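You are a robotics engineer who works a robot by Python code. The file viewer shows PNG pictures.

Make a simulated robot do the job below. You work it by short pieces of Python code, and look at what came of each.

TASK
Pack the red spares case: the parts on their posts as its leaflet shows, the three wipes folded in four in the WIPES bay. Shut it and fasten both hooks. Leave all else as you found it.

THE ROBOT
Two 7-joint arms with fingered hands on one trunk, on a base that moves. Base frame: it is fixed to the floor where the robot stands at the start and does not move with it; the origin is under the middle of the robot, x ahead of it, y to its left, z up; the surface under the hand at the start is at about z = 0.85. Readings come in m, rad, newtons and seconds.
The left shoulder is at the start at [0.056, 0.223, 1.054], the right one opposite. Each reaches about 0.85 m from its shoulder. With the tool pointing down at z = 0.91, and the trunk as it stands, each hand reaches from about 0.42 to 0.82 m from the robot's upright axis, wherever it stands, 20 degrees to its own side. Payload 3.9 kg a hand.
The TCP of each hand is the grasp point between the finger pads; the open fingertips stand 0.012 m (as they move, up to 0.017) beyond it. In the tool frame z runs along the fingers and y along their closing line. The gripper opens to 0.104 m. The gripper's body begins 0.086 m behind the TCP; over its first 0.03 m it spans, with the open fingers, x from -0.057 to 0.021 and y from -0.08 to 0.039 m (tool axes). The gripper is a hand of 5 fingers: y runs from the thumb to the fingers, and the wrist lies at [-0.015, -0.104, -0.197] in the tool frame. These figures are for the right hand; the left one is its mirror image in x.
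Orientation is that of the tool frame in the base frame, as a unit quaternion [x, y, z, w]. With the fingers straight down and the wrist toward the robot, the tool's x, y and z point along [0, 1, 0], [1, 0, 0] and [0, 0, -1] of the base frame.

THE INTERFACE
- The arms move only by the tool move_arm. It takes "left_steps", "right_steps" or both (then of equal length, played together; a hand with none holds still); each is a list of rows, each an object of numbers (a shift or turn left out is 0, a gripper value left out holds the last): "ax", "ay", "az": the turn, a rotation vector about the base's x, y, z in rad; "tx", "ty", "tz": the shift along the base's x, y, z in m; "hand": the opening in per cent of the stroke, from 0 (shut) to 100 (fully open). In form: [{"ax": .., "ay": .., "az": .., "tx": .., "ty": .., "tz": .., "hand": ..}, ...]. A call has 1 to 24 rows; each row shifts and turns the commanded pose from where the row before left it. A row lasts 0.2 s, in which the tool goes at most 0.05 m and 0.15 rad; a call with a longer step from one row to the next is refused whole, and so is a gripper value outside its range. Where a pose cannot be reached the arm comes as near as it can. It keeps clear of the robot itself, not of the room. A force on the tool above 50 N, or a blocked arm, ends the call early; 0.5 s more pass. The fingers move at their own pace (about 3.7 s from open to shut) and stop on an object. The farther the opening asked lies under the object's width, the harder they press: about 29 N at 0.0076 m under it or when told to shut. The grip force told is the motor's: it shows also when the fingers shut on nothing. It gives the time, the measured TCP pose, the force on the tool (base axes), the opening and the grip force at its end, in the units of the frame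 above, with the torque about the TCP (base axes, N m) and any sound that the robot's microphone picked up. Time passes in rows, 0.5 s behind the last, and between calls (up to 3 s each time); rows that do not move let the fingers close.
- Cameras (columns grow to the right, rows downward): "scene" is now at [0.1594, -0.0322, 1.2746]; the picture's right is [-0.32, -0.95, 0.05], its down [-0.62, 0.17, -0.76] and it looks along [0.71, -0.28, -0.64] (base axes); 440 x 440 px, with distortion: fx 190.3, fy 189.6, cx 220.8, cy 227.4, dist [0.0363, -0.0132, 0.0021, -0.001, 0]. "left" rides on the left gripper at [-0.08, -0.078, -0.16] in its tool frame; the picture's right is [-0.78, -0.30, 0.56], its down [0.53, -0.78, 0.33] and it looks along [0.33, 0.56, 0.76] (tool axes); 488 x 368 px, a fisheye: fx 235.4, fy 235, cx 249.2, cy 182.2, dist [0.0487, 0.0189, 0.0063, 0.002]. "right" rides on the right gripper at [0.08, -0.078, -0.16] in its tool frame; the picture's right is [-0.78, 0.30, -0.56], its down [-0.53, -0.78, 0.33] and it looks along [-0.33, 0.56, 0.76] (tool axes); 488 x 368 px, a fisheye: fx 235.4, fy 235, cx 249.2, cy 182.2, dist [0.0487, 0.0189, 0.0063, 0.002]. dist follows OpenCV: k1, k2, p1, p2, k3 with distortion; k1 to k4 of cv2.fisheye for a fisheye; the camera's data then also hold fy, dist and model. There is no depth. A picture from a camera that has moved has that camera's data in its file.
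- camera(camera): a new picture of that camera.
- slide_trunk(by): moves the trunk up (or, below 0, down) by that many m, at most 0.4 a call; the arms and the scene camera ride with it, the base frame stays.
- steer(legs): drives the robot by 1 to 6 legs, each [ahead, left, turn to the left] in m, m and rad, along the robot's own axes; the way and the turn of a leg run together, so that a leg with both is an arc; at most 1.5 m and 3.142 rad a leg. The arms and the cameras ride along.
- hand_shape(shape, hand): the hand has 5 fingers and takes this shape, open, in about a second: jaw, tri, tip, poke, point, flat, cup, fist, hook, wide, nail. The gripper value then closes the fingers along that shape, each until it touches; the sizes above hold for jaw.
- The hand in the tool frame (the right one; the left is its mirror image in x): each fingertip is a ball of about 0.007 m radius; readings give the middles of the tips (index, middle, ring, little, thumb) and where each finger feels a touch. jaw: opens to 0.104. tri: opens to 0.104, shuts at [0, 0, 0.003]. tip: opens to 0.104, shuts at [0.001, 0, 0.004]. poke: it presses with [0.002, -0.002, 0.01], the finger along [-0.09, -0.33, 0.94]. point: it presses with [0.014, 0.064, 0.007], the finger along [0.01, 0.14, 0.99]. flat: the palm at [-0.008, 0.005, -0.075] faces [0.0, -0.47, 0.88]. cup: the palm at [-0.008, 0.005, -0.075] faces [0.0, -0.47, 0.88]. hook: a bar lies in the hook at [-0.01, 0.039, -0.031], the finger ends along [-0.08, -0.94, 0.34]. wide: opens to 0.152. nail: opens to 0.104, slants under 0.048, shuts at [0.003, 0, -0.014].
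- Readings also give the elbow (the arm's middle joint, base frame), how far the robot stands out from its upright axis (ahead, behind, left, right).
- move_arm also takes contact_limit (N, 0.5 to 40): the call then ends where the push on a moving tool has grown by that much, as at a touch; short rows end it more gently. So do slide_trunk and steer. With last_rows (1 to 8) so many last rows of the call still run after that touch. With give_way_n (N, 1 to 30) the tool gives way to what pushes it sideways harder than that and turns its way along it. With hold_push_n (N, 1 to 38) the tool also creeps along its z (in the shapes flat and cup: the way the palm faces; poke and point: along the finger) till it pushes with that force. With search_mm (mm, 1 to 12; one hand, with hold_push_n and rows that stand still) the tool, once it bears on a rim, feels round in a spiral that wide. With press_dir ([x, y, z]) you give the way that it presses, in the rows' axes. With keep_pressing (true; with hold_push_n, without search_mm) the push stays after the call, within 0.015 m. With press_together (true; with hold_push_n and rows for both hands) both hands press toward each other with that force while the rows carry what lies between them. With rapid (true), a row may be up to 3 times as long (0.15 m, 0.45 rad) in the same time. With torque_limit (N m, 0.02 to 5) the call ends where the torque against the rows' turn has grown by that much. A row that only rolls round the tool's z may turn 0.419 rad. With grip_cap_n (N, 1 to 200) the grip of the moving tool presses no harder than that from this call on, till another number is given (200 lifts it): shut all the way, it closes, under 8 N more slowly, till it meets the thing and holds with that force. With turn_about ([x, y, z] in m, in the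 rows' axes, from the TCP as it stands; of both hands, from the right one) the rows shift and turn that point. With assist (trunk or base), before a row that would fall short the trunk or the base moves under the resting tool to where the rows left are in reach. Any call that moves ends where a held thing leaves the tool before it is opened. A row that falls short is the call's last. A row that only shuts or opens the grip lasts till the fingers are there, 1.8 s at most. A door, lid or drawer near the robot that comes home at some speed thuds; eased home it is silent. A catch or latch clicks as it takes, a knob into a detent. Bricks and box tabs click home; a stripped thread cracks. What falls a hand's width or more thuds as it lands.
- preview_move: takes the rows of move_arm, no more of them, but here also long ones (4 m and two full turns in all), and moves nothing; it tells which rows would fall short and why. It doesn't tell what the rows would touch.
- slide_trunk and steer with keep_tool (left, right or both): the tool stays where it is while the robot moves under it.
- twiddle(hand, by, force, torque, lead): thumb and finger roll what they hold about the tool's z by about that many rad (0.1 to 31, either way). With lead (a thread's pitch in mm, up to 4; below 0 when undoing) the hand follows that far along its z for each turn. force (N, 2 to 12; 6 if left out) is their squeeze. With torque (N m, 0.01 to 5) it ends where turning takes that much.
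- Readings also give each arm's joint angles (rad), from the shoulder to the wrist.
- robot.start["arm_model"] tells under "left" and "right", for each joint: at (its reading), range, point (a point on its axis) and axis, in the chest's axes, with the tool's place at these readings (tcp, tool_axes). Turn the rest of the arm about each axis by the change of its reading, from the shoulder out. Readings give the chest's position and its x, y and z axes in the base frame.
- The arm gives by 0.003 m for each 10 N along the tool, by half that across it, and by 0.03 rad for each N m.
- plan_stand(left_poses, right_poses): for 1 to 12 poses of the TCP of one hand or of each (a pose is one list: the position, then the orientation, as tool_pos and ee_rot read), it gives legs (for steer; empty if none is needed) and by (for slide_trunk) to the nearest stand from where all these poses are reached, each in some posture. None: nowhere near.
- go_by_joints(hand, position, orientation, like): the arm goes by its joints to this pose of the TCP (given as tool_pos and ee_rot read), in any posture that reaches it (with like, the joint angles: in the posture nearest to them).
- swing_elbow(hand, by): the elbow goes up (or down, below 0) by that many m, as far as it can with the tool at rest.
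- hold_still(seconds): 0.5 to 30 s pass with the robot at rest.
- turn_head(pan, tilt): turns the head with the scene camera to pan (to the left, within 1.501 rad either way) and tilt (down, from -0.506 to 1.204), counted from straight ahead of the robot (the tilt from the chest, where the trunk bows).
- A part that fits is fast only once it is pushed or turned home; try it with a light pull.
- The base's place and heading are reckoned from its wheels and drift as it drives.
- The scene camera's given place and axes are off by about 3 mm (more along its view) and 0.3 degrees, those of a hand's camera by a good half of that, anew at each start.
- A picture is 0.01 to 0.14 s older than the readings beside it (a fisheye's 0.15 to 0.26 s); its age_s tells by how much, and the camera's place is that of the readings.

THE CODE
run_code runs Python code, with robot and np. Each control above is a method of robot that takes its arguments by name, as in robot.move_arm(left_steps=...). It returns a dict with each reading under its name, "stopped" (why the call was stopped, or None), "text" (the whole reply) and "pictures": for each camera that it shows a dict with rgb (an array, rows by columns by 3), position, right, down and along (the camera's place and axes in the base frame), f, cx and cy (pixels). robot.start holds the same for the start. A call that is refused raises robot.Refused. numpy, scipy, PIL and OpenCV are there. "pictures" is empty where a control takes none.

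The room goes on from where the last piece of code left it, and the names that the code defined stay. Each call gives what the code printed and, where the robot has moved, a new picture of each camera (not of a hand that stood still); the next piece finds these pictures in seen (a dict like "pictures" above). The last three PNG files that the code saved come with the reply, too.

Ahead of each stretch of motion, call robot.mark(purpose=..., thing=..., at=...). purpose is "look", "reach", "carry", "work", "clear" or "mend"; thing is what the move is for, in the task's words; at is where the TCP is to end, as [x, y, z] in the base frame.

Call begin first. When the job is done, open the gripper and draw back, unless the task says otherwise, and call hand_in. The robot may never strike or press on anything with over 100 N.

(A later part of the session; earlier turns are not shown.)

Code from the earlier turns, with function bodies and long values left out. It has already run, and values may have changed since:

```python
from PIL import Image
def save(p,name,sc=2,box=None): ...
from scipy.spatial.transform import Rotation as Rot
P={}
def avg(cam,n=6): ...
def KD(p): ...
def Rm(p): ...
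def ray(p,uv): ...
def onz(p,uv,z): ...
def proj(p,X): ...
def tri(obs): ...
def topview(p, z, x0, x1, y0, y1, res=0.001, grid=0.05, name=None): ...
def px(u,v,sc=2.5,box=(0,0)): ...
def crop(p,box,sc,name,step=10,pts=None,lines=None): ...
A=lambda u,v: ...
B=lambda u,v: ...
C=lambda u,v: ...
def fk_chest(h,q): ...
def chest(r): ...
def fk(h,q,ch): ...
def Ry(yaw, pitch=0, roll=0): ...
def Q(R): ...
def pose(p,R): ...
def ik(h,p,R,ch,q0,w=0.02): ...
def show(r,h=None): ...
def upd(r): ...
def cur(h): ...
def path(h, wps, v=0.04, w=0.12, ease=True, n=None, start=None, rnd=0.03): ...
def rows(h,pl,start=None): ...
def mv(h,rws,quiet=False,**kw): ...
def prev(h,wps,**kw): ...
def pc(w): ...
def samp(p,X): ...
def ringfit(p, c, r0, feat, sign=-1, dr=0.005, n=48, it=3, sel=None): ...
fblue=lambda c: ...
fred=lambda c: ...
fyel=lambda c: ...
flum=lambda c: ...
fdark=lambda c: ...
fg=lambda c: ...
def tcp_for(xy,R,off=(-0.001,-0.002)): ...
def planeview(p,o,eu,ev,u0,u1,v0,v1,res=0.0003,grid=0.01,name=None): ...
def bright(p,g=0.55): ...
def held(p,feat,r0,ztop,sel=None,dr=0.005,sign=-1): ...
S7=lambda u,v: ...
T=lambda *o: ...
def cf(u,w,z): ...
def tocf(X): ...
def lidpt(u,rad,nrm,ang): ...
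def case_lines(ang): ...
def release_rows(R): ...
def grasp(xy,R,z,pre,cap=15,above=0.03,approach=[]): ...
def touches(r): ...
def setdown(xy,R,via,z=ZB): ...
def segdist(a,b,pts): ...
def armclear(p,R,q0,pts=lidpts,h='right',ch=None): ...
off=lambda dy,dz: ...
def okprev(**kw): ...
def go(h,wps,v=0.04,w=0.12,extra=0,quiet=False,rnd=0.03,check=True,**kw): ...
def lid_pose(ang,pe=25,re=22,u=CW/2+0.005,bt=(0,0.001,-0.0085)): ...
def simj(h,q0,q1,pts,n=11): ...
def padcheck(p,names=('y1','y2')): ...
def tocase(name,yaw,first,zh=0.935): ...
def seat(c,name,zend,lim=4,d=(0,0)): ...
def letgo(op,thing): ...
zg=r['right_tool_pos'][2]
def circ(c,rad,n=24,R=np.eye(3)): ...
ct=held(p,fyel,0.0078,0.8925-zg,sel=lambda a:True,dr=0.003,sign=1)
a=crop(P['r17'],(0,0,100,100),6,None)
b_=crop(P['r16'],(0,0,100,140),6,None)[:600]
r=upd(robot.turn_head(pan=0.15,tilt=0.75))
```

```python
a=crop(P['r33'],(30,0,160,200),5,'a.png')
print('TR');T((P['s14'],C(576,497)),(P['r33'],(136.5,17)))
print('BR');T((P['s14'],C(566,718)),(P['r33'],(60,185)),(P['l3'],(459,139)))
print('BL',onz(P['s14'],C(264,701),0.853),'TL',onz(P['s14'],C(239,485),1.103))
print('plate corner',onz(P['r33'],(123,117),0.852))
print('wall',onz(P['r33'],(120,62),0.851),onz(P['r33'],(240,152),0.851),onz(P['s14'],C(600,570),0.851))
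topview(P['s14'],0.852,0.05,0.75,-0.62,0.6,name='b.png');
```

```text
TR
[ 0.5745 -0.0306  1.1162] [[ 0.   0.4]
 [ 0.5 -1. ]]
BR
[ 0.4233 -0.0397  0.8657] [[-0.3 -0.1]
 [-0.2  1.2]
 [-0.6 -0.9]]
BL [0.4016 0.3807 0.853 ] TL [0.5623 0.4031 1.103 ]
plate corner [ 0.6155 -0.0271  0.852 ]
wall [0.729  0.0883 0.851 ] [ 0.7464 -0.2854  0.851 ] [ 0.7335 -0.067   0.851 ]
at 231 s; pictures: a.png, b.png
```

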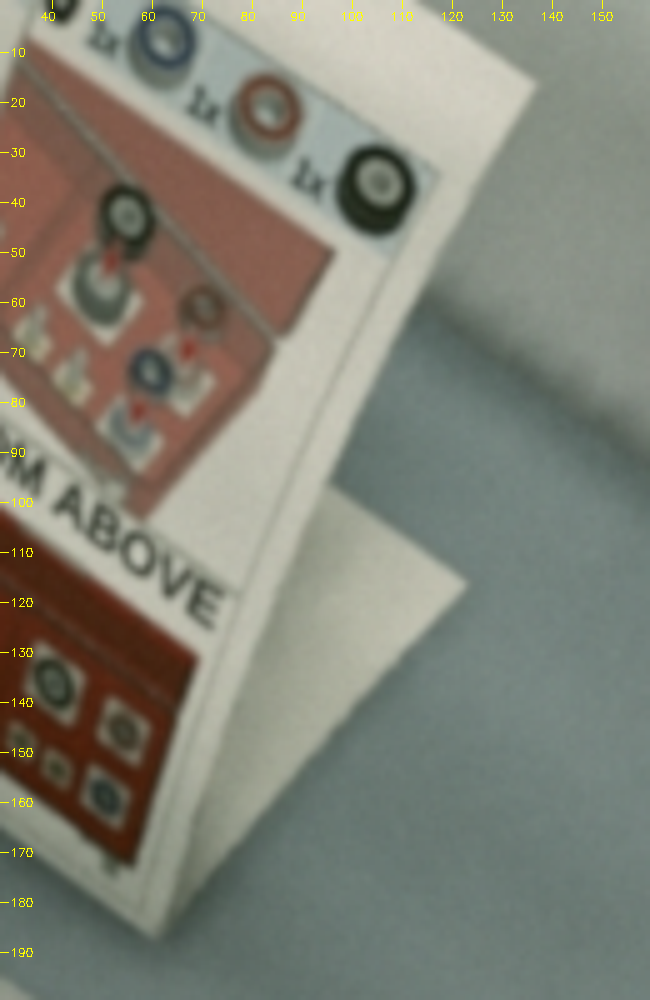

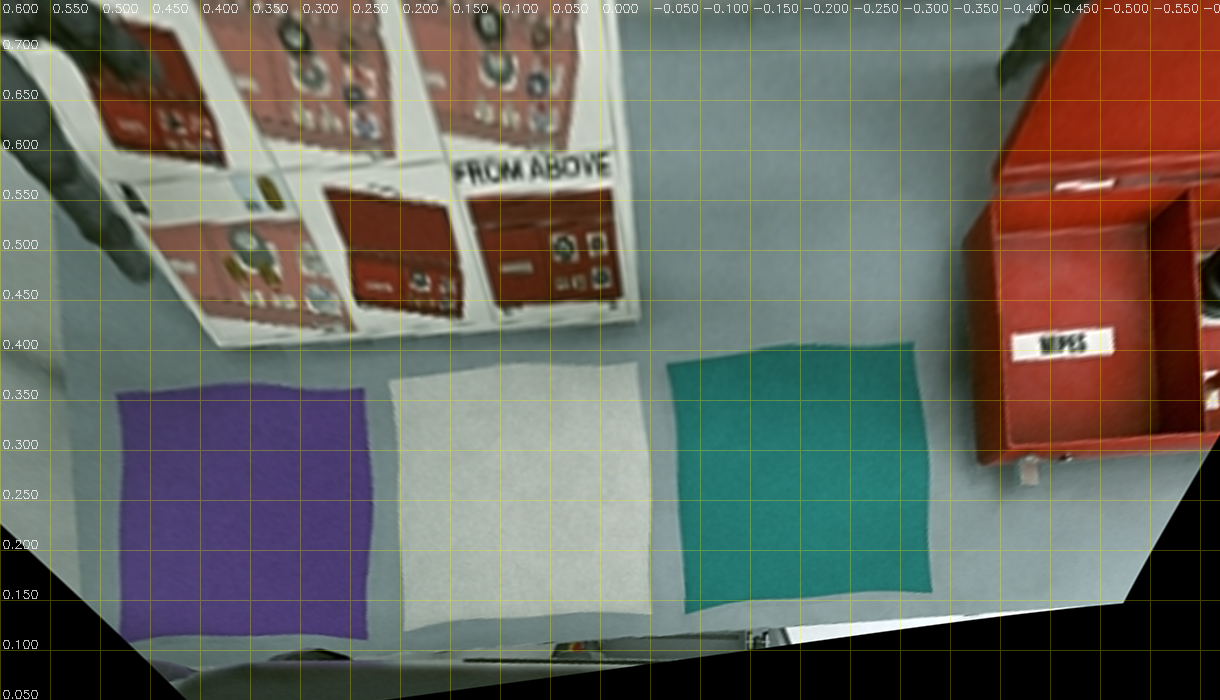

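```python
YT=3.4
RL=Ry(YT,-15)
bd=Rot.from_euler('z',YT,degrees=True).apply([np.sin(np.radians(30.5)),0,np.cos(np.radians(30.5))])
top=np.array([0.573,0.012,1.114])
pg=top-bd*0.014
wp=[((0.49,-0.12,1.165),Ry(YT,-8),pc(0.04)),(top+[0.0,-0.015,0.055],RL),(top+bd*0.028,RL)]
r=go('right',wp,rnd=0.015)
p=avg('right',3);P['r34']=p
save(p,'a.png',2.5)
```

```text
{'time': 233.5, 'stopped': None, 'right_tool_pos': [0.5878, 0.0139, 1.1379], 'right_ee_rot': [0.679, 0.722, -0.094, -0.089], 'right_force': [0.1, -0.5, 0.2], 'right_grip_width': 0.0396, 'right_gripper_force': 0.1, 'right_joint angles': [1.773, -0.171, -1.466, 0.752, 1.36, -1.503, 0.848], 'right_elbow': [0.343, -0.233, 1.298]}
  >> right joints allow a turn about the tool's z of: [0.349, -1.047]
at 234 s; pictures: scene, right, a.png
```

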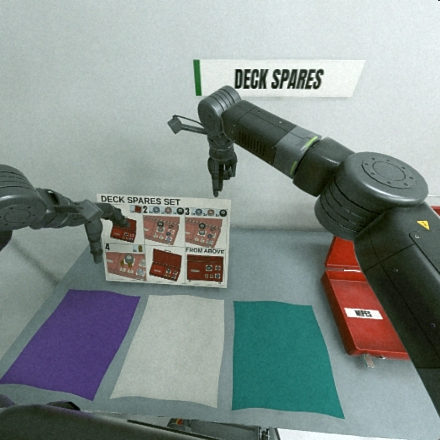

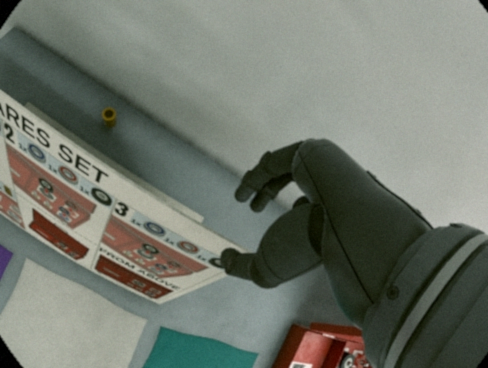

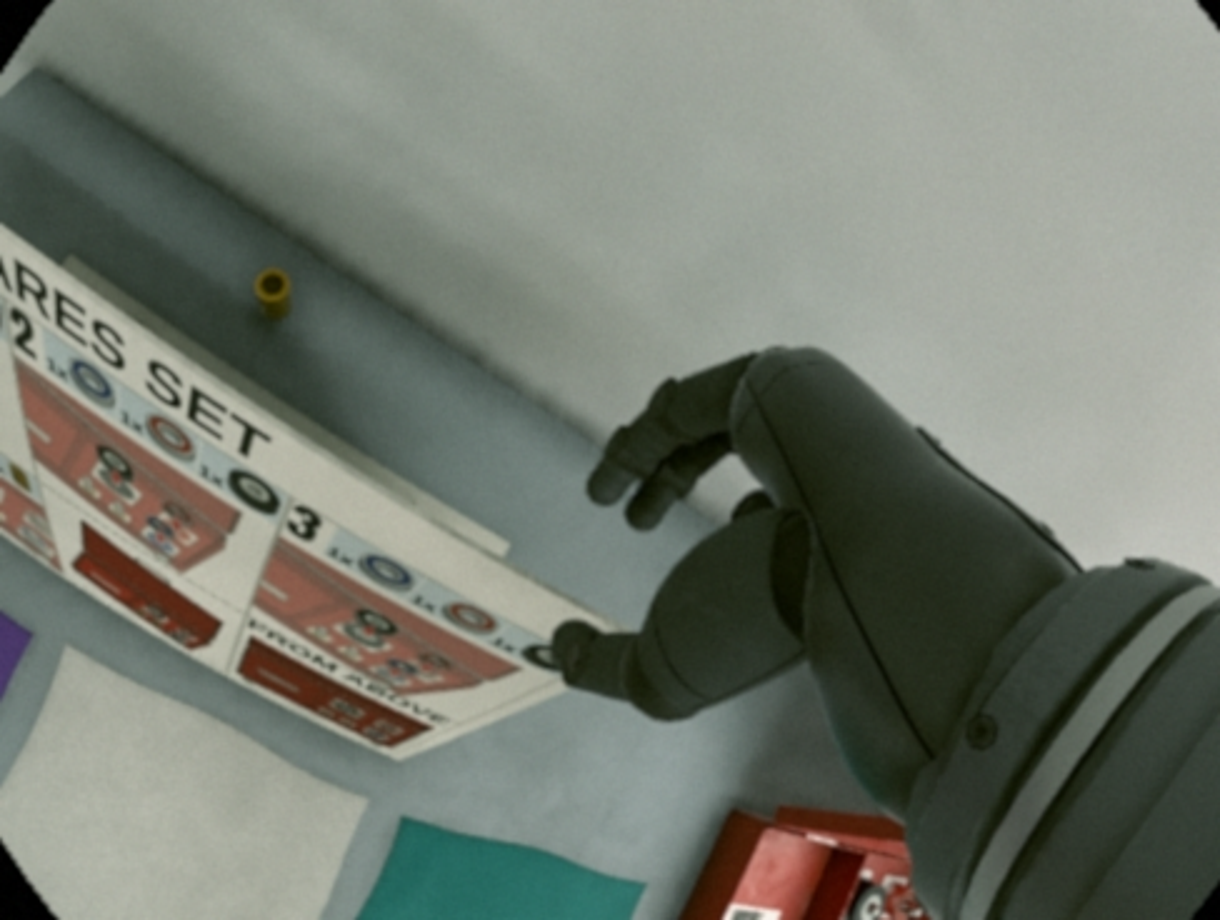

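```python
Y2=ringfit(p,(*onz(p,C(272,284),0.8925)[:2],0.8925),0.008,fyel,sign=1,dr=0.004);print(Y2)
print('wall',onz(p,C(45,72),0.851),onz(p,C(300,245),0.851),onz(p,C(560,418),0.851))
print('plate',onz(p,C(510,545),0.853),onz(p,C(72,256),0.853))
print('top edge',[onz(p,C(*a),1.115) for a in ((0,222),(300,433),(560,598))])
print('BR',onz(p,C(398,760),0.862))
ut=np.array([-np.sin(np.radians(YT)),np.cos(np.radians(YT)),0])
_=crop(p,(0,60,300,330),4,'a.png',lines=[[top-ut*0.042,top+ut*0.378],[top-ut*0.042,top-ut*0.042-bd*0.297]])
```

```text
(array([0.66  , 0.2344, 0.8925]), np.float64(0.0065055975767268435), np.float64(0.0002317142312744649))
wall [0.6905 0.5465 0.851 ] [0.7106 0.2541 0.851 ] [ 0.7302 -0.0054  0.851 ]
plate [ 0.6161 -0.0274  0.853 ] [0.5897 0.3899 0.853 ]
top edge [array([0.5597, 0.2495, 1.115 ]), array([0.568 , 0.1191, 1.115 ]), array([0.572 , 0.0144, 1.115 ])]
BR [ 0.426  -0.0379  0.862 ]
at 234 s; pictures: a.png
```

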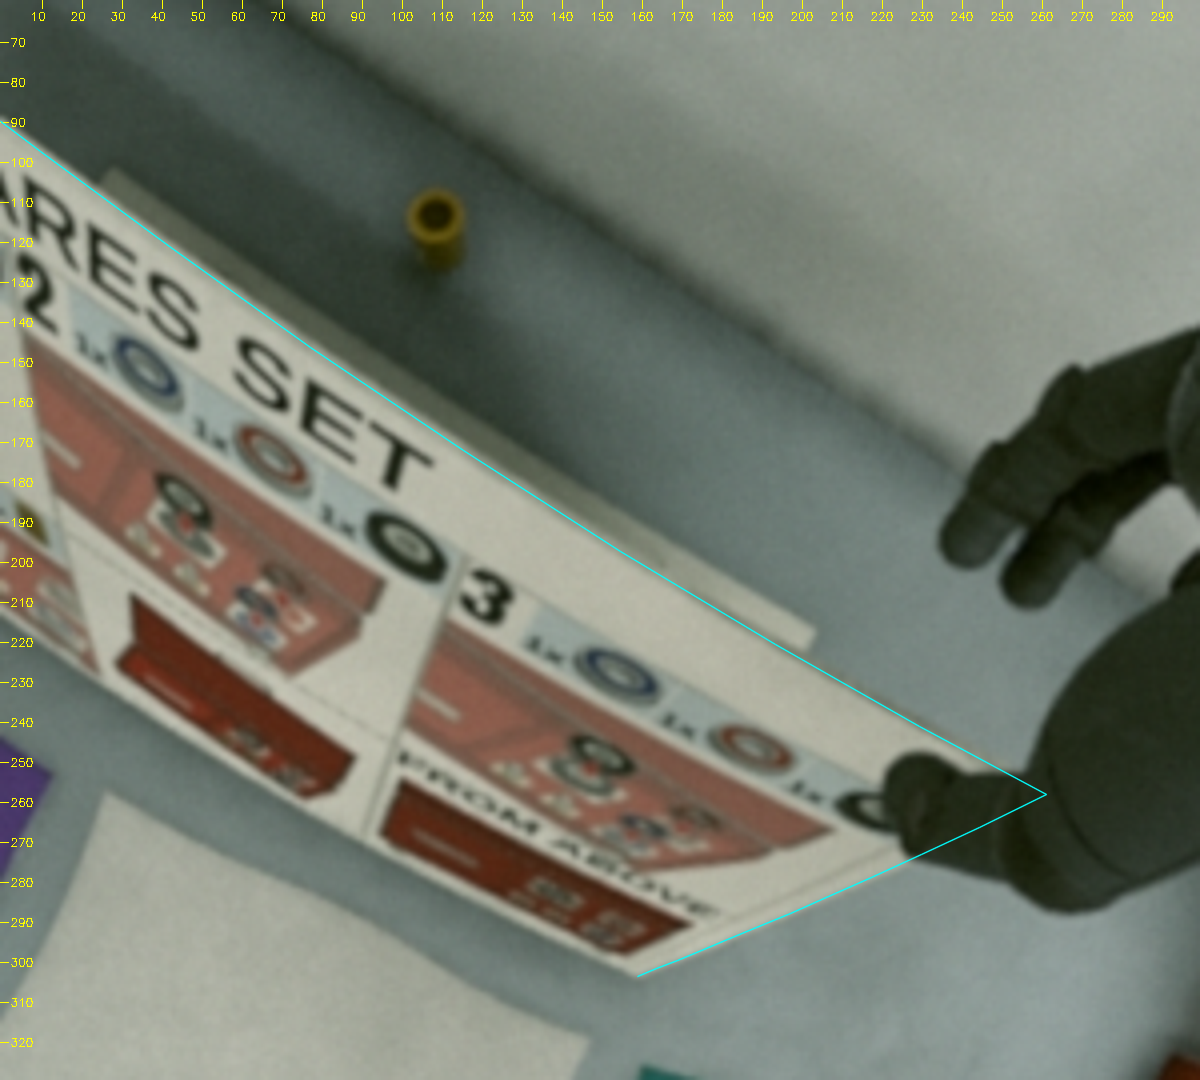

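```python
pg=top-bd*0.012+np.array([0.001,0,-0.0005])
r=go('right',[(pg,RL)],v=0.015,quiet=True)
r=mv('right',[{'hand':pc(0.012)},{'hand':0},{'hand':0}],grip_cap_n=25);print(r['right_fingertips'],r['right_torque'])
PG0=cur('right')
P['s15']=avg('scene',2)
robot.mark(purpose='work',thing='leaflet stand',at=list(pg-ut*0.28))
d=-ut*0.004
r=mv('right',[dict(tx=float(d[0]),ty=float(d[1]))]*6,contact_limit=6);print(r['right_torque'])
```

```text
{'time': 238.3, 'stopped': None, 'right_tool_pos': [0.5675, 0.0113, 1.1043], 'right_ee_rot': [0.68, 0.722, -0.096, -0.09], 'right_force': [0.4, 0.1, 0.2], 'right_grip_width': 0.0, 'right_gripper_force': 25.3, 'right_joint angles': [1.714, -0.089, -1.484, 0.963, 1.321, -1.496, 0.981], 'right_elbow': [0.351, -0.259, 1.28]}
  >> right_touch: [[0.0121, 0.0017, 0.0033], [-0.0078, 0.0021, 0.0027], -, -, [0.0017, -0.0012, 0.0039]]
  >> right joints allow a turn about the tool's z of: [0.524, -1.396]
[[0.0116, 0.0059, 0.0038], [-0.0084, 0.0056, 0.0041], [-0.0248, -0.0075, -0.0619], [-0.0361, -0.0074, -0.0668], [0.0013, -0.0062, 0.0032]] [0.01, 0.09, -0.03]
{'time': 239.9, 'stopped': None, 'right_tool_pos': [0.5684, -0.0131, 1.104], 'right_ee_rot': [0.68, 0.721, -0.097, -0.09], 'right_force': [0.1, 0.1, 0.0], 'right_grip_width': 0.0, 'right_gripper_force': 25.2, 'right_joint angles': [1.707, -0.014, -1.477, 1.044, 1.316, -1.504, 0.984], 'right_elbow': [0.354, -0.283, 1.278]}
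  >> right_touch: [[0.0113, 0.0024, 0.0031], [-0.0067, 0.0023, 0.0026], -, -, [0.0012, -0.001, 0.0034]]
  >> right joints allow a turn about the tool's z of: [0.698, -1.396]
[0.02, 0.06, -0.02]
at 240 s; pictures: scene, right
```

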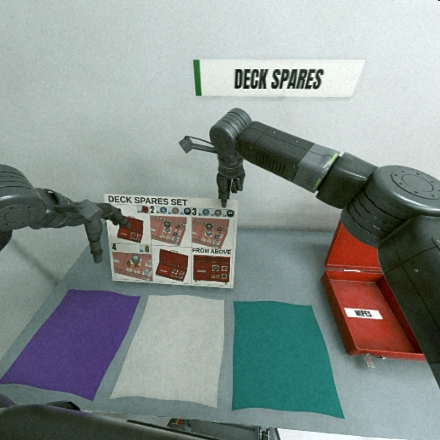

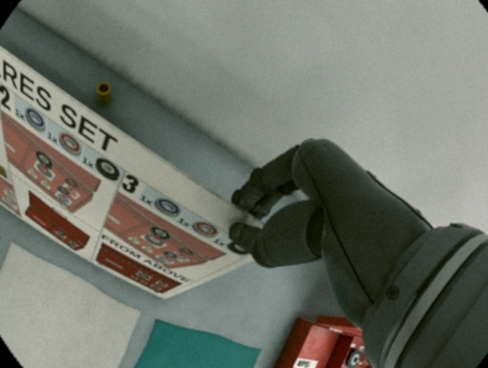

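```python
r=go('right',[(PG0[0]-ut*0.15,RL)],v=0.02)
p=avg('scene',2)
topview(p,0.86,0.3,0.62,-0.45,0.45,name='a.png');
```

```text
{'time': 241.9, 'stopped': None, 'right_tool_pos': [0.5768, -0.138, 1.104], 'right_ee_rot': [0.68, 0.721, -0.096, -0.091], 'right_force': [0.2, -0.3, 0.1], 'right_grip_width': 0.0011, 'right_gripper_force': 25.0, 'right_joint angles': [1.71, 0.323, -1.496, 1.297, 1.361, -1.48, 0.902], 'right_elbow': [0.342, -0.393, 1.277]}
  >> right_touch: [[0.0012, 0.0042, 0.0024], [-0.0084, 0.003, 0.0019], -, -, [-0.0013, -0.0012, 0.0027]]
  >> right joints allow a turn about the tool's z of: [1.396, -1.571]
at 242 s; pictures: scene, right, a.png
```

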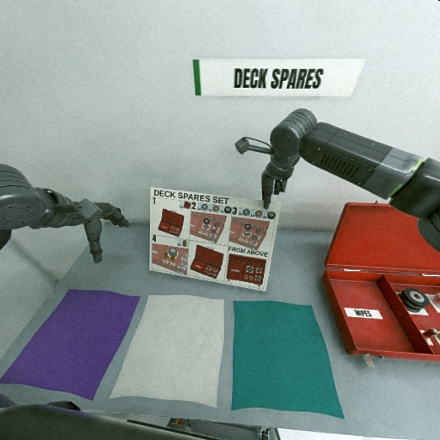

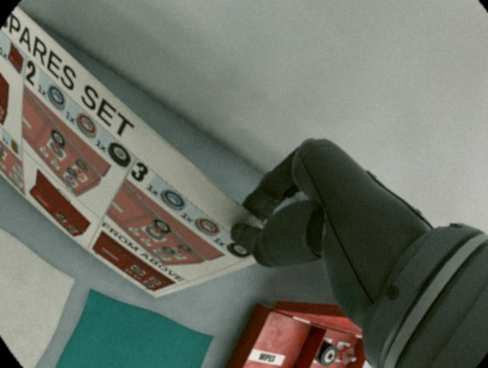

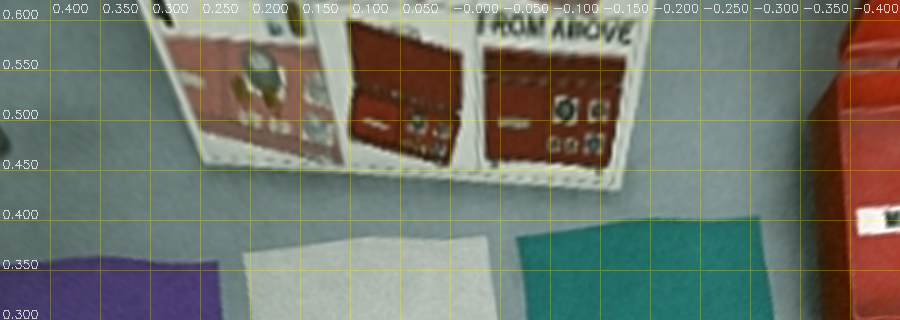

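```python
r=go('right',[(PG0[0]-ut*0.153+[-0.002,0,0],Ry(YT+9,-15)),(PG0[0]-ut*0.21+[-0.002,0,0],Ry(YT+11,-15))],v=0.015,w=0.04,rnd=0.005)
p=avg('scene',2)
topview(p,0.86,0.3,0.75,-0.45,0.45,name='a.png');
pl=avg('left',2);save(pl,'b.png',2)
```

```text
{'time': 244.2, 'stopped': None, 'right_tool_pos': [0.5773, -0.1982, 1.1043], 'right_ee_rot': [0.609, 0.783, -0.103, -0.079], 'right_force': [0.2, -0.2, 0.1], 'right_grip_width': 0.0, 'right_gripper_force': 25.2, 'right_joint angles': [1.679, 0.48, -1.445, 1.361, 1.396, -1.442, 0.621], 'right_elbow': [0.325, -0.442, 1.266]}
  >> right_touch: [[0.0108, 0.0043, 0.0029], [-0.0094, 0.0011, 0.0021], -, -, [0.0011, -0.0004, 0.0028]]
  >> right joints allow a turn about the tool's z of: [1.745, -1.396]
at 244 s; pictures: scene, right, a.png, b.png
```

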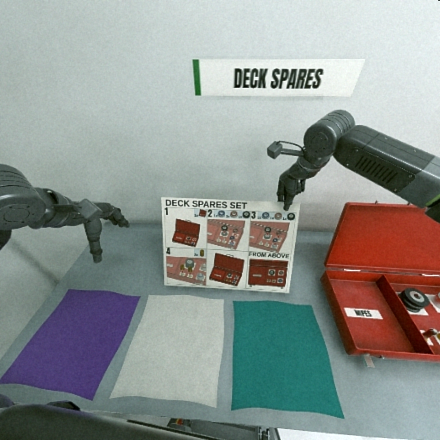

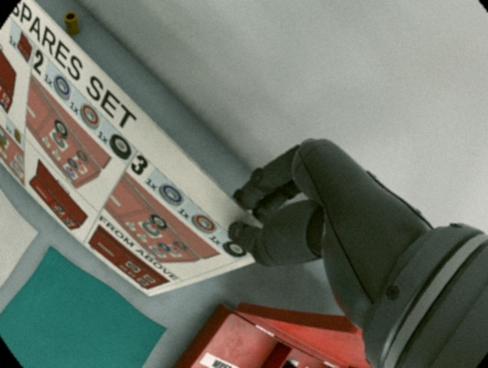

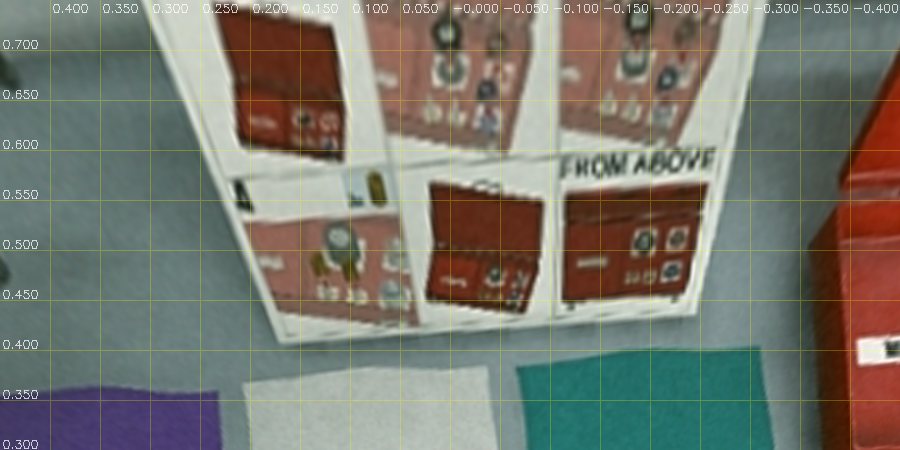

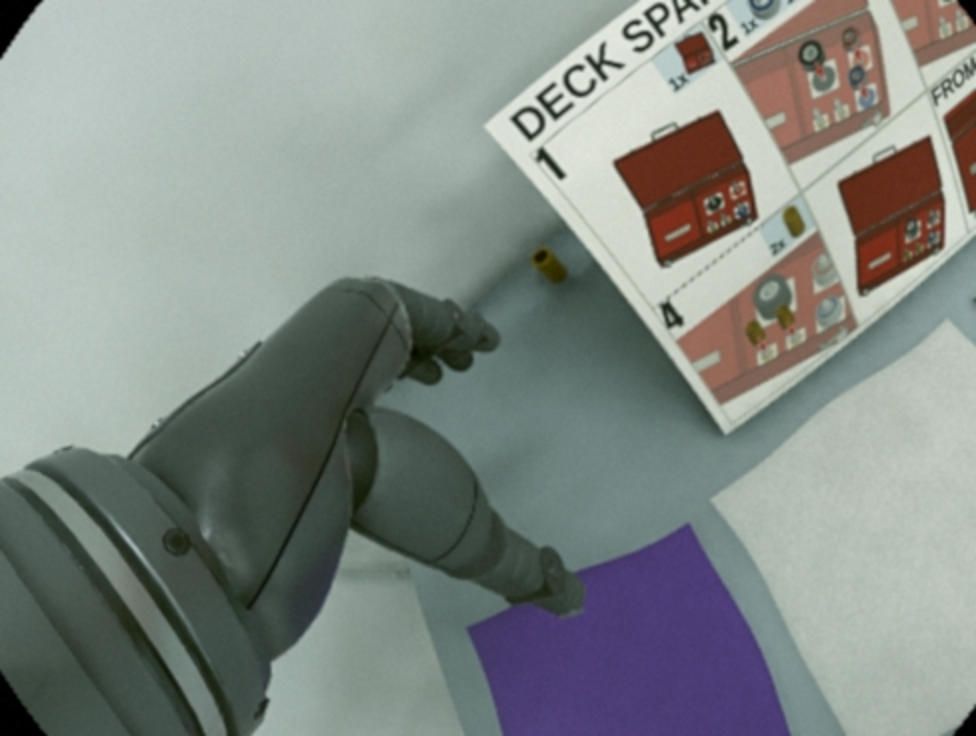

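```python
r=go('right',[(PG0[0]-ut*0.29+[-0.002,0,0],Ry(YT+11,-15))],v=0.02)
p=avg('scene',3);P['s16']=p
topview(p,0.86,0.3,0.75,-0.45,0.45,name='a.png');
pl=avg('left',3);P['l4']=pl
_=crop(pl,(240,100,320,170),10,'b.png',pts=[Y2[0],Y2[0]-[0,0,0.04]])
```

```text
{'time': 246.1, 'stopped': None, 'right_tool_pos': [0.5828, -0.2786, 1.1047], 'right_ee_rot': [0.61, 0.782, -0.104, -0.078], 'right_force': [0.4, -0.3, 0.1], 'right_grip_width': 0.0, 'right_gripper_force': 25.1, 'right_joint angles': [1.688, 0.637, -1.456, 1.363, 1.442, -1.421, 0.469], 'right_elbow': [0.3, -0.486, 1.264]}
  >> right_touch: [[0.0136, 0.0018, 0.0036], [-0.0096, 0.0012, 0.0023], -, -, [0.0004, -0.003, 0.0043]]
  >> right joints allow a turn about the tool's z of: [1.92, -1.222]
at 246 s; pictures: scene, right, a.png, b.png
```

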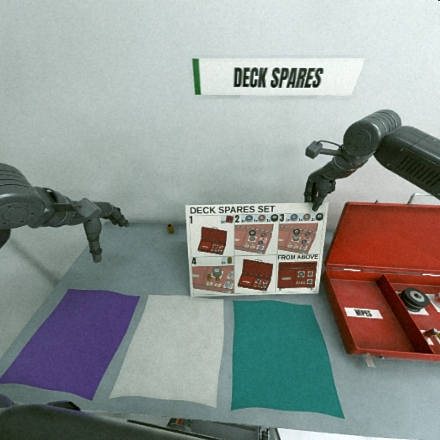

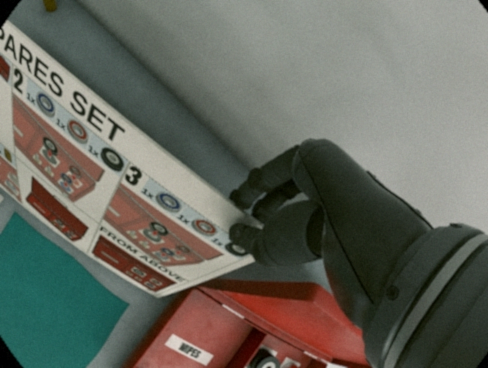

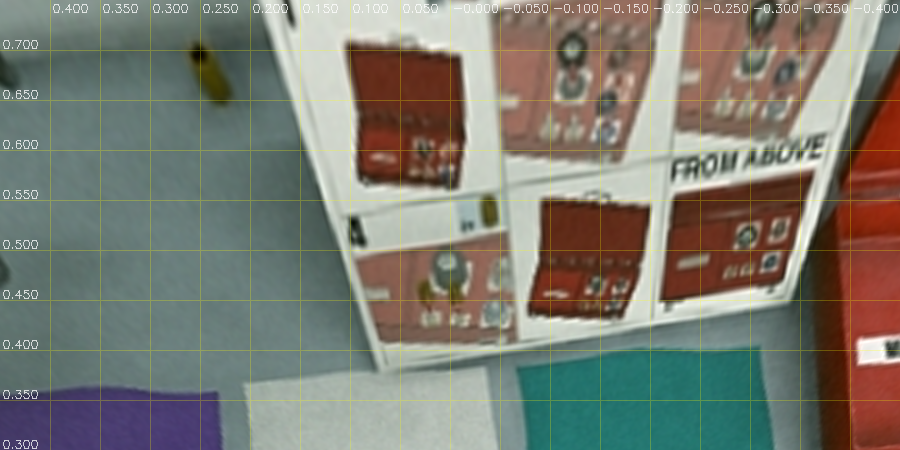

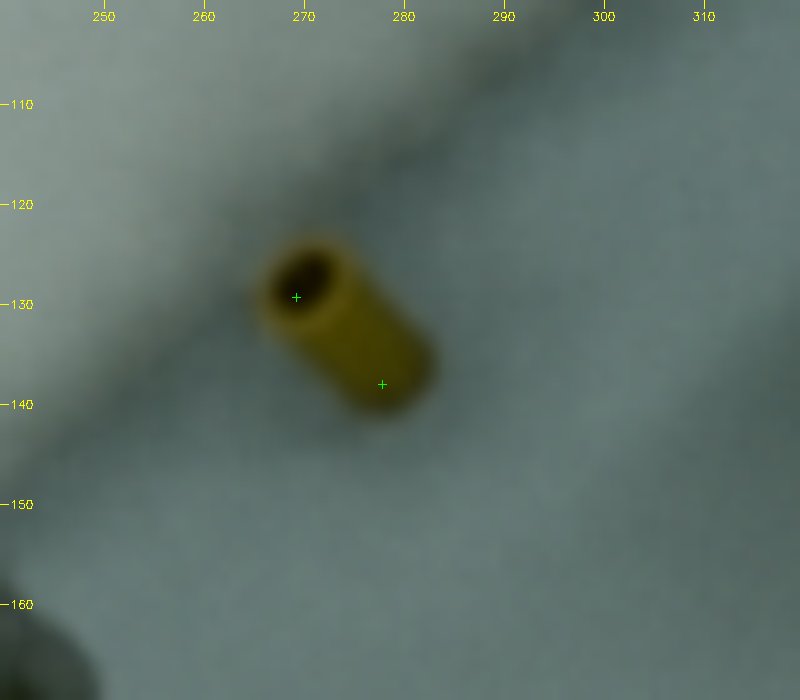

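```python
robot.mark(purpose='reach',thing='yellow sleeve',at=[0.66,0.234,0.878])
r=upd(robot.hand_shape(shape='tri',hand='left'))
RY=Ry(-8,10)
wp=[((0.50,0.26,1.03),Ry(-8,5),pc(0.039)),((0.62,0.24,0.955),RY),((0.648,0.235,0.925),RY)]
r=go('left',wp,v=0.03,extra=3);print(r['left_fingertips'])
p=avg('left',4);P['l5']=p
Y2b=ringfit(p,(0.661,0.232,0.8925),0.0078,fyel,sign=1,dr=0.004);print(Y2b)
print(tri([(p,proj(p,Y2b[0])[0]),(P['l4'],np.array([270,127.5]))]))
save(bright(p,0.7),'a.png',2)
```

```text
{'time': 251.0, 'stopped': None, 'left_tool_pos': [0.6466, 0.2337, 0.9266], 'left_ee_rot': [0.752, 0.654, 0.057, 0.065], 'left_force': [-0.1, 0.2, -0.4], 'left_grip_width': 0.0396, 'left_gripper_force': 0.1, 'left_joint angles': [0.695, 0.635, -0.429, 1.4, 0.689, -1.031, 0.127], 'left_elbow': [0.222, 0.328, 1.036]}
  >> right_touch: [[0.0038, 0.0026, 0.0029], [-0.0093, 0.002, 0.0032], -, -, [-0.0033, 0.0002, 0.0029]]
  >> left joints allow a turn about the tool's z of: [1.396, -2.269]
[[-0.0092, 0.0275, 0.0045], [0.0094, 0.0261, 0.0037], [0.0256, -0.0073, -0.0546], [0.0367, -0.0083, -0.0623], [0.0002, -0.0265, 0.0031]]
(array([0.6599, 0.2317, 0.8925]), np.float64(0.007766275413509153), np.float64(0.00016083096375432227))
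(array([0.6546, 0.2292, 0.9004]), [array([-0.4, -0.1]), array([0.2, 0. ])])
at 251 s; pictures: scene, left, a.png
```

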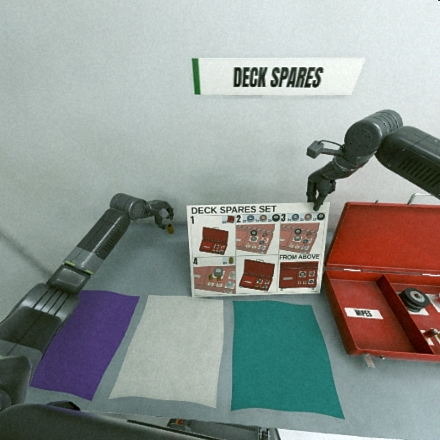

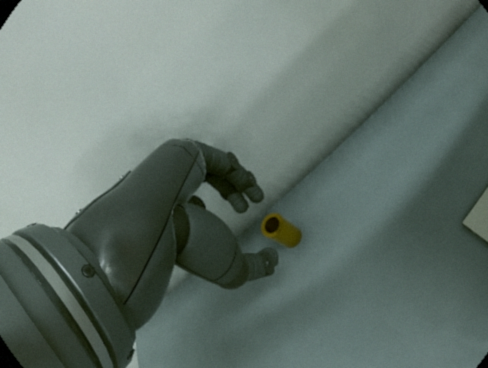

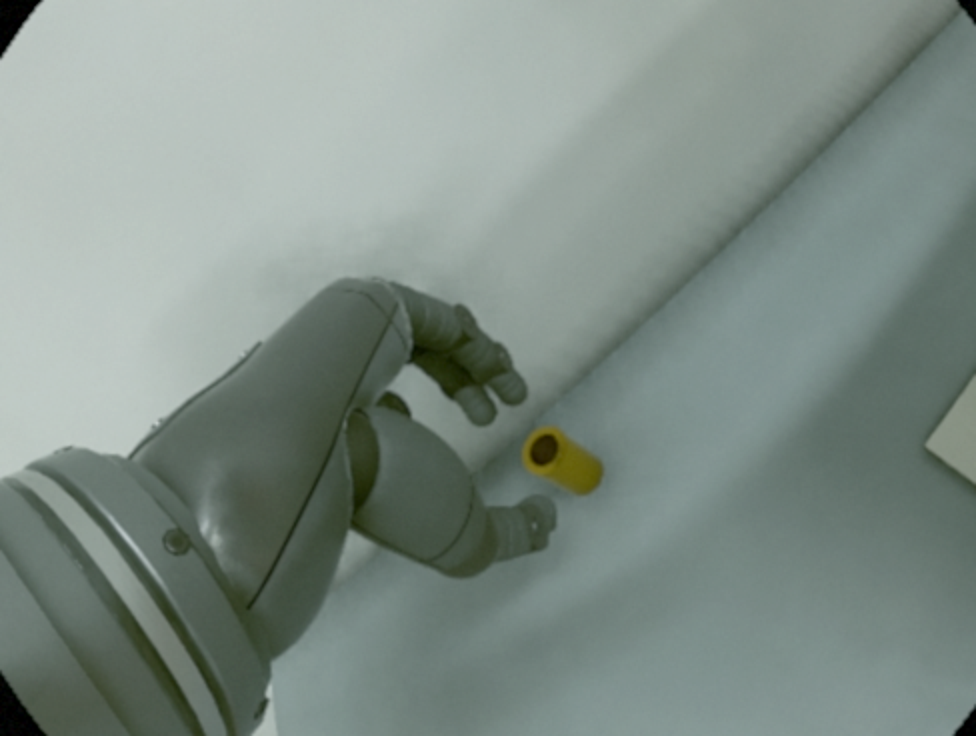

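```python
g=np.array([0.6603,0.2327,0.874])-RY@np.array([0.0003,-0.0003,0.003])
r=go('left',[(g+[0,0,0.03],RY)],v=0.02,quiet=True)
r=go('left',[(g,RY)],v=0.005,contact_limit=3)
r=mv('left',[{'hand':pc(0.03)},{'hand':0},{'hand':0},{'hand':0}],grip_cap_n=12);zgL=r['left_tool_pos'][2];print(r['left_fingertips'])
p=avg('left',3);P['l6']=p
_=crop(bright(p,0.6),(190,170,310,280),8,'a.png',lines=[circ((0.6599,0.2317,0.8925),0.0125),circ((0.6599,0.2317,0.8525),0.0125)])
```

```text
{'time': 253.8, 'stopped': None, 'left_tool_pos': [0.6605, 0.233, 0.8773], 'left_ee_rot': [0.752, 0.654, 0.06, 0.066], 'left_force': [-0.2, 0.3, -0.1], 'left_grip_width': 0.0396, 'left_gripper_force': 0.0, 'left_joint angles': [0.679, 0.576, -0.45, 1.253, 0.672, -0.895, 0.066], 'left_elbow': [0.225, 0.311, 1.025]}
  >> right_touch: [[0.0039, 0.0034, 0.0033], [-0.0091, 0.0024, 0.0031], -, -, [-0.004, -0.0009, 0.0026]]
  >> left joints allow a turn about the tool's z of: [1.047, -1.92]
{'time': 256.4, 'stopped': None, 'left_tool_pos': [0.6602, 0.2327, 0.8773], 'left_ee_rot': [0.752, 0.654, 0.059, 0.067], 'left_force': [-0.2, 0.2, 0.0], 'left_grip_width': 0.0169, 'left_gripper_force': 11.7, 'left_joint angles': [0.679, 0.576, -0.45, 1.253, 0.67, -0.895, 0.068], 'left_elbow': [0.225, 0.311, 1.024]}
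  >> left_touch: [[-0.0057, 0.0114, 0.0025], [0.0068, 0.011, 0.0031], -, -, [0.0001, -0.0108, 0.0036]]
  >> right_touch: [[0.0033, 0.0035, 0.0033], [-0.0085, 0.0015, 0.0027], -, -, [-0.0026, -0.0003, 0.0036]]
  >> left joints allow a turn about the tool's z of: [1.047, -1.92]
[[-0.0087, 0.0139, 0.0041], [0.009, 0.0144, 0.0046], [0.0241, -0.0073, -0.0646], [0.0355, -0.007, -0.0688], [0.0, -0.016, 0.0033]]
at 256 s; pictures: scene, left, a.png
```

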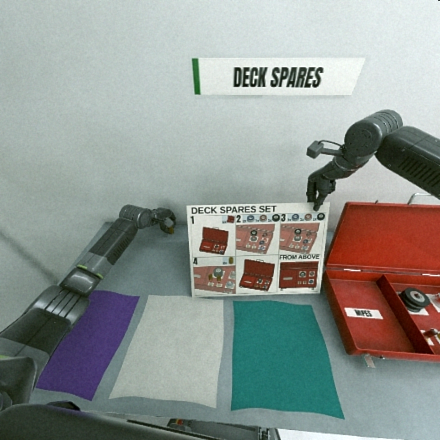

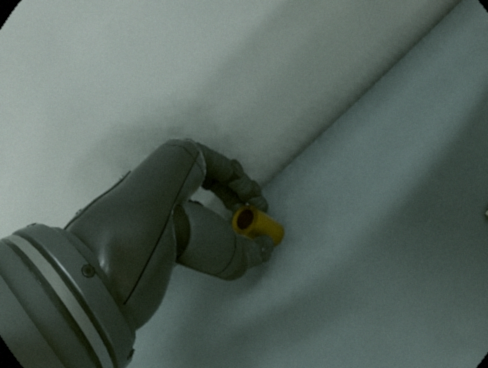

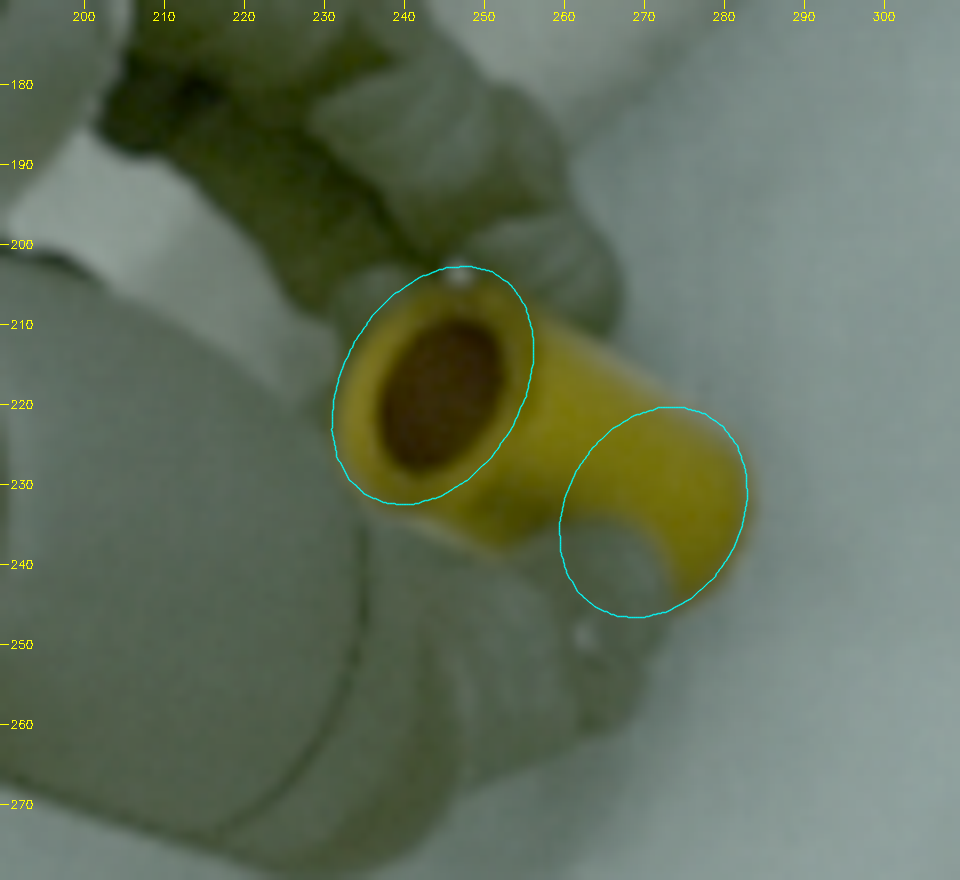

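```python
robot.mark(purpose='carry',thing='yellow sleeve',at=[0.356,-0.593,0.884])
r=go('left',[(g+[-0.005,0,0.04],None),((0.55,0.27,0.99),None),((0.40,0.30,1.04),Ry(-8,10))],v=0.04)
robot.mark(purpose='work',thing='leaflet stand',at=list(PG0[0]))
r=go('right',[(PG0[0]-ut*0.288,Ry(YT-4,-15)),(PG0[0]-ut*0.19,Ry(YT-7,-15))],v=0.015,w=0.06,rnd=0.004)
p=avg('scene',2)
topview(p,0.86,0.3,0.75,-0.45,0.45,name='a.png');
```

```text
{'time': 258.9, 'stopped': None, 'left_tool_pos': [0.4001, 0.3, 1.04], 'left_ee_rot': [0.751, 0.654, 0.057, 0.066], 'left_force': [-0.1, 0.7, -1.3], 'left_grip_width': 0.0173, 'left_gripper_force': 12.2, 'left_joint angles': [-0.271, 1.052, 0.553, 2.286, 1.075, -1.267, 0.286], 'left_elbow': [0.014, 0.432, 1.081]}
  >> left_touch: [[-0.0063, 0.0112, 0.0033], [0.0064, 0.0115, 0.0032], -, -, [0.0005, -0.011, 0.0035]]
  >> right_touch: [[0.0094, 0.0029, 0.0027], [-0.0085, 0.0011, 0.0035], -, -, [-0.0013, -0.0007, 0.0024]]
  >> left joints allow a turn about the tool's z of: [3.491, -1.222]
{'time': 262.0, 'stopped': None, 'right_tool_pos': [0.5789, -0.178, 1.1041], 'right_ee_rot': [0.722, 0.68, -0.089, -0.093], 'right_force': [-0.1, -0.3, 0.0], 'right_grip_width': 0.0004, 'right_gripper_force': 25.4, 'right_joint angles': [1.71, 0.41, -1.494, 1.349, 1.337, -1.508, 0.981], 'right_elbow': [0.333, -0.42, 1.275]}
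  >> left_touch: [[-0.006, 0.0112, 0.0033], [0.0061, 0.012, 0.0035], -, -, [0.0002, -0.0108, 0.0034]]
  >> right_touch: [[0.0076, 0.0012, 0.0017], [-0.0117, 0.0029, 0.003], -, -, [-0.0007, -0.0007, 0.0025]]
  >> right joints allow a turn about the tool's z of: [1.396, -1.745]
at 262 s; pictures: scene, right, left, a.png
```

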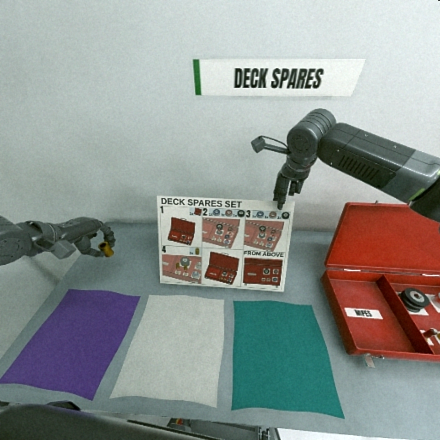

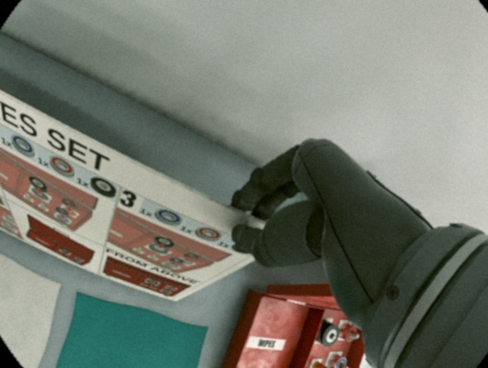

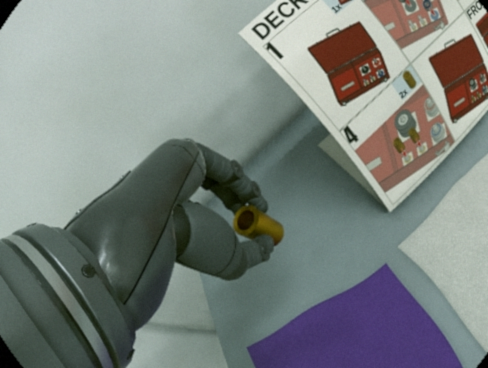

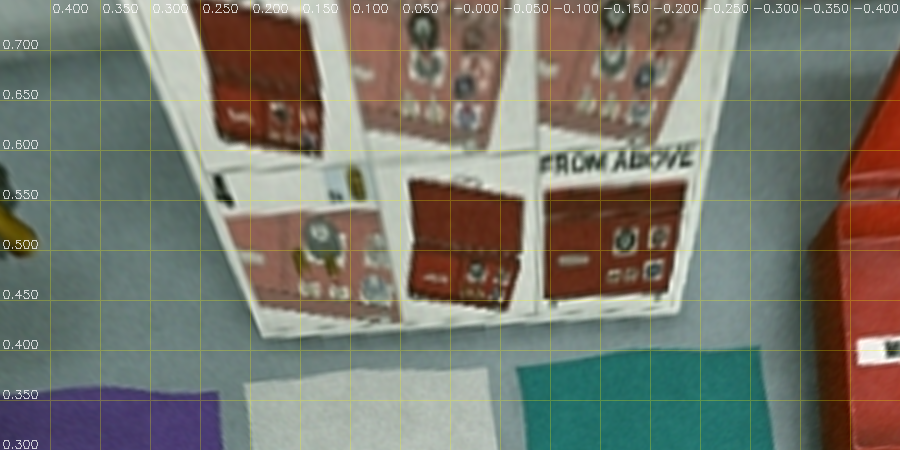

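```python
r=go('right',[(PG0[0]-ut*0.09,Ry(YT-7,-15))],v=0.018,quiet=True)
p=avg('scene',2)
a=topview(p,0.86,0.3,0.6,-0.45,0.45);b_=topview(P['s14'],0.86,0.3,0.6,-0.45,0.45)
Image.fromarray(np.vstack([a,b_])).save('a.png')
```

```text
at 264 s; pictures: scene, right, a.png
```

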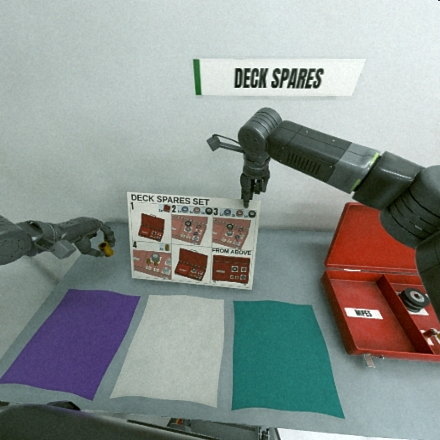

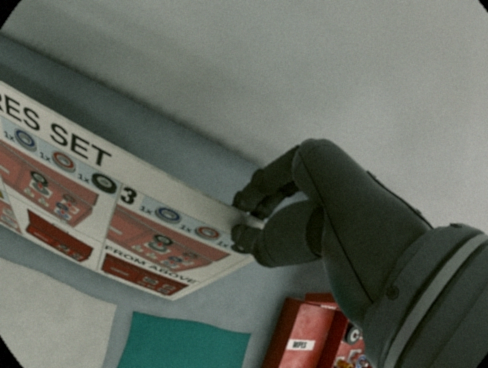

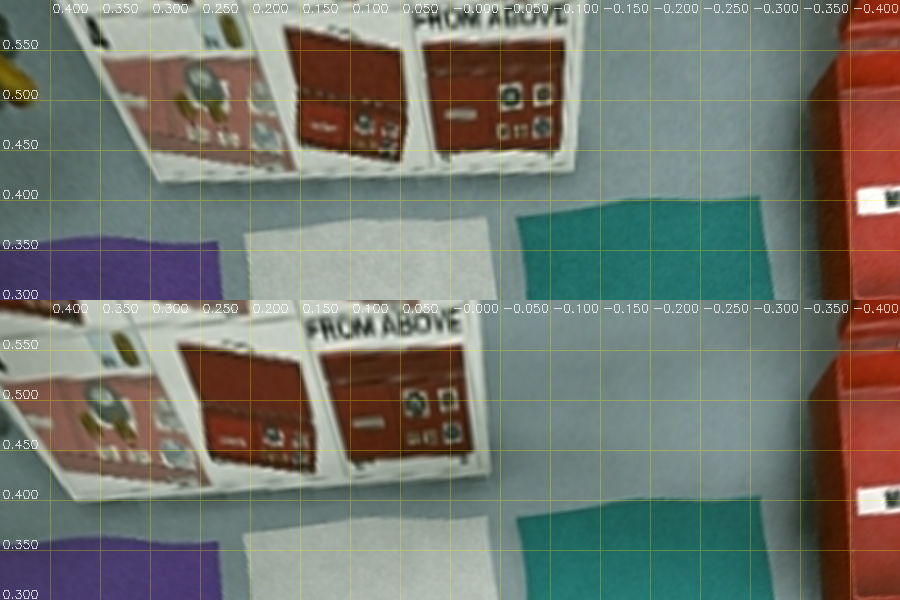

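```python
r=go('right',[(PG0[0]+[0.001,0.001,0],Ry(YT-5.8,-15))],v=0.018,quiet=True)
robot.mark(purpose='clear',thing='leaflet stand',at=list(PG0[0]+bd*0.045))
r=mv('right',[{'hand':pc(0.032)}]+rows('right',path('right',[(cur('right')[0]+bd*0.045,None)],v=0.02)))
p=avg('scene',2);P['s17']=p
a=topview(p,0.86,0.3,0.6,-0.45,0.45);b_=topview(P['s14'],0.86,0.3,0.6,-0.45,0.45)
Image.fromarray(np.vstack([a,b_])).save('a.png')
```

```text
{'time': 268.8, 'stopped': None, 'right_tool_pos': [0.5916, 0.014, 1.1439], 'right_ee_rot': [0.715, 0.687, -0.089, -0.097], 'right_force': [-0.1, -0.3, -0.2], 'right_grip_width': 0.0317, 'right_gripper_force': 0.1, 'right_joint angles': [1.78, -0.202, -1.438, 0.689, 1.326, -1.541, 0.911], 'right_elbow': [0.34, -0.223, 1.299]}
  >> left_touch: [[-0.0059, 0.0109, 0.0026], [0.0058, 0.0113, 0.0034], -, -, [-0.0007, -0.0113, 0.0024]]
  >> right joints allow a turn about the tool's z of: [0.349, -1.047]
at 269 s; pictures: scene, right, a.png
```

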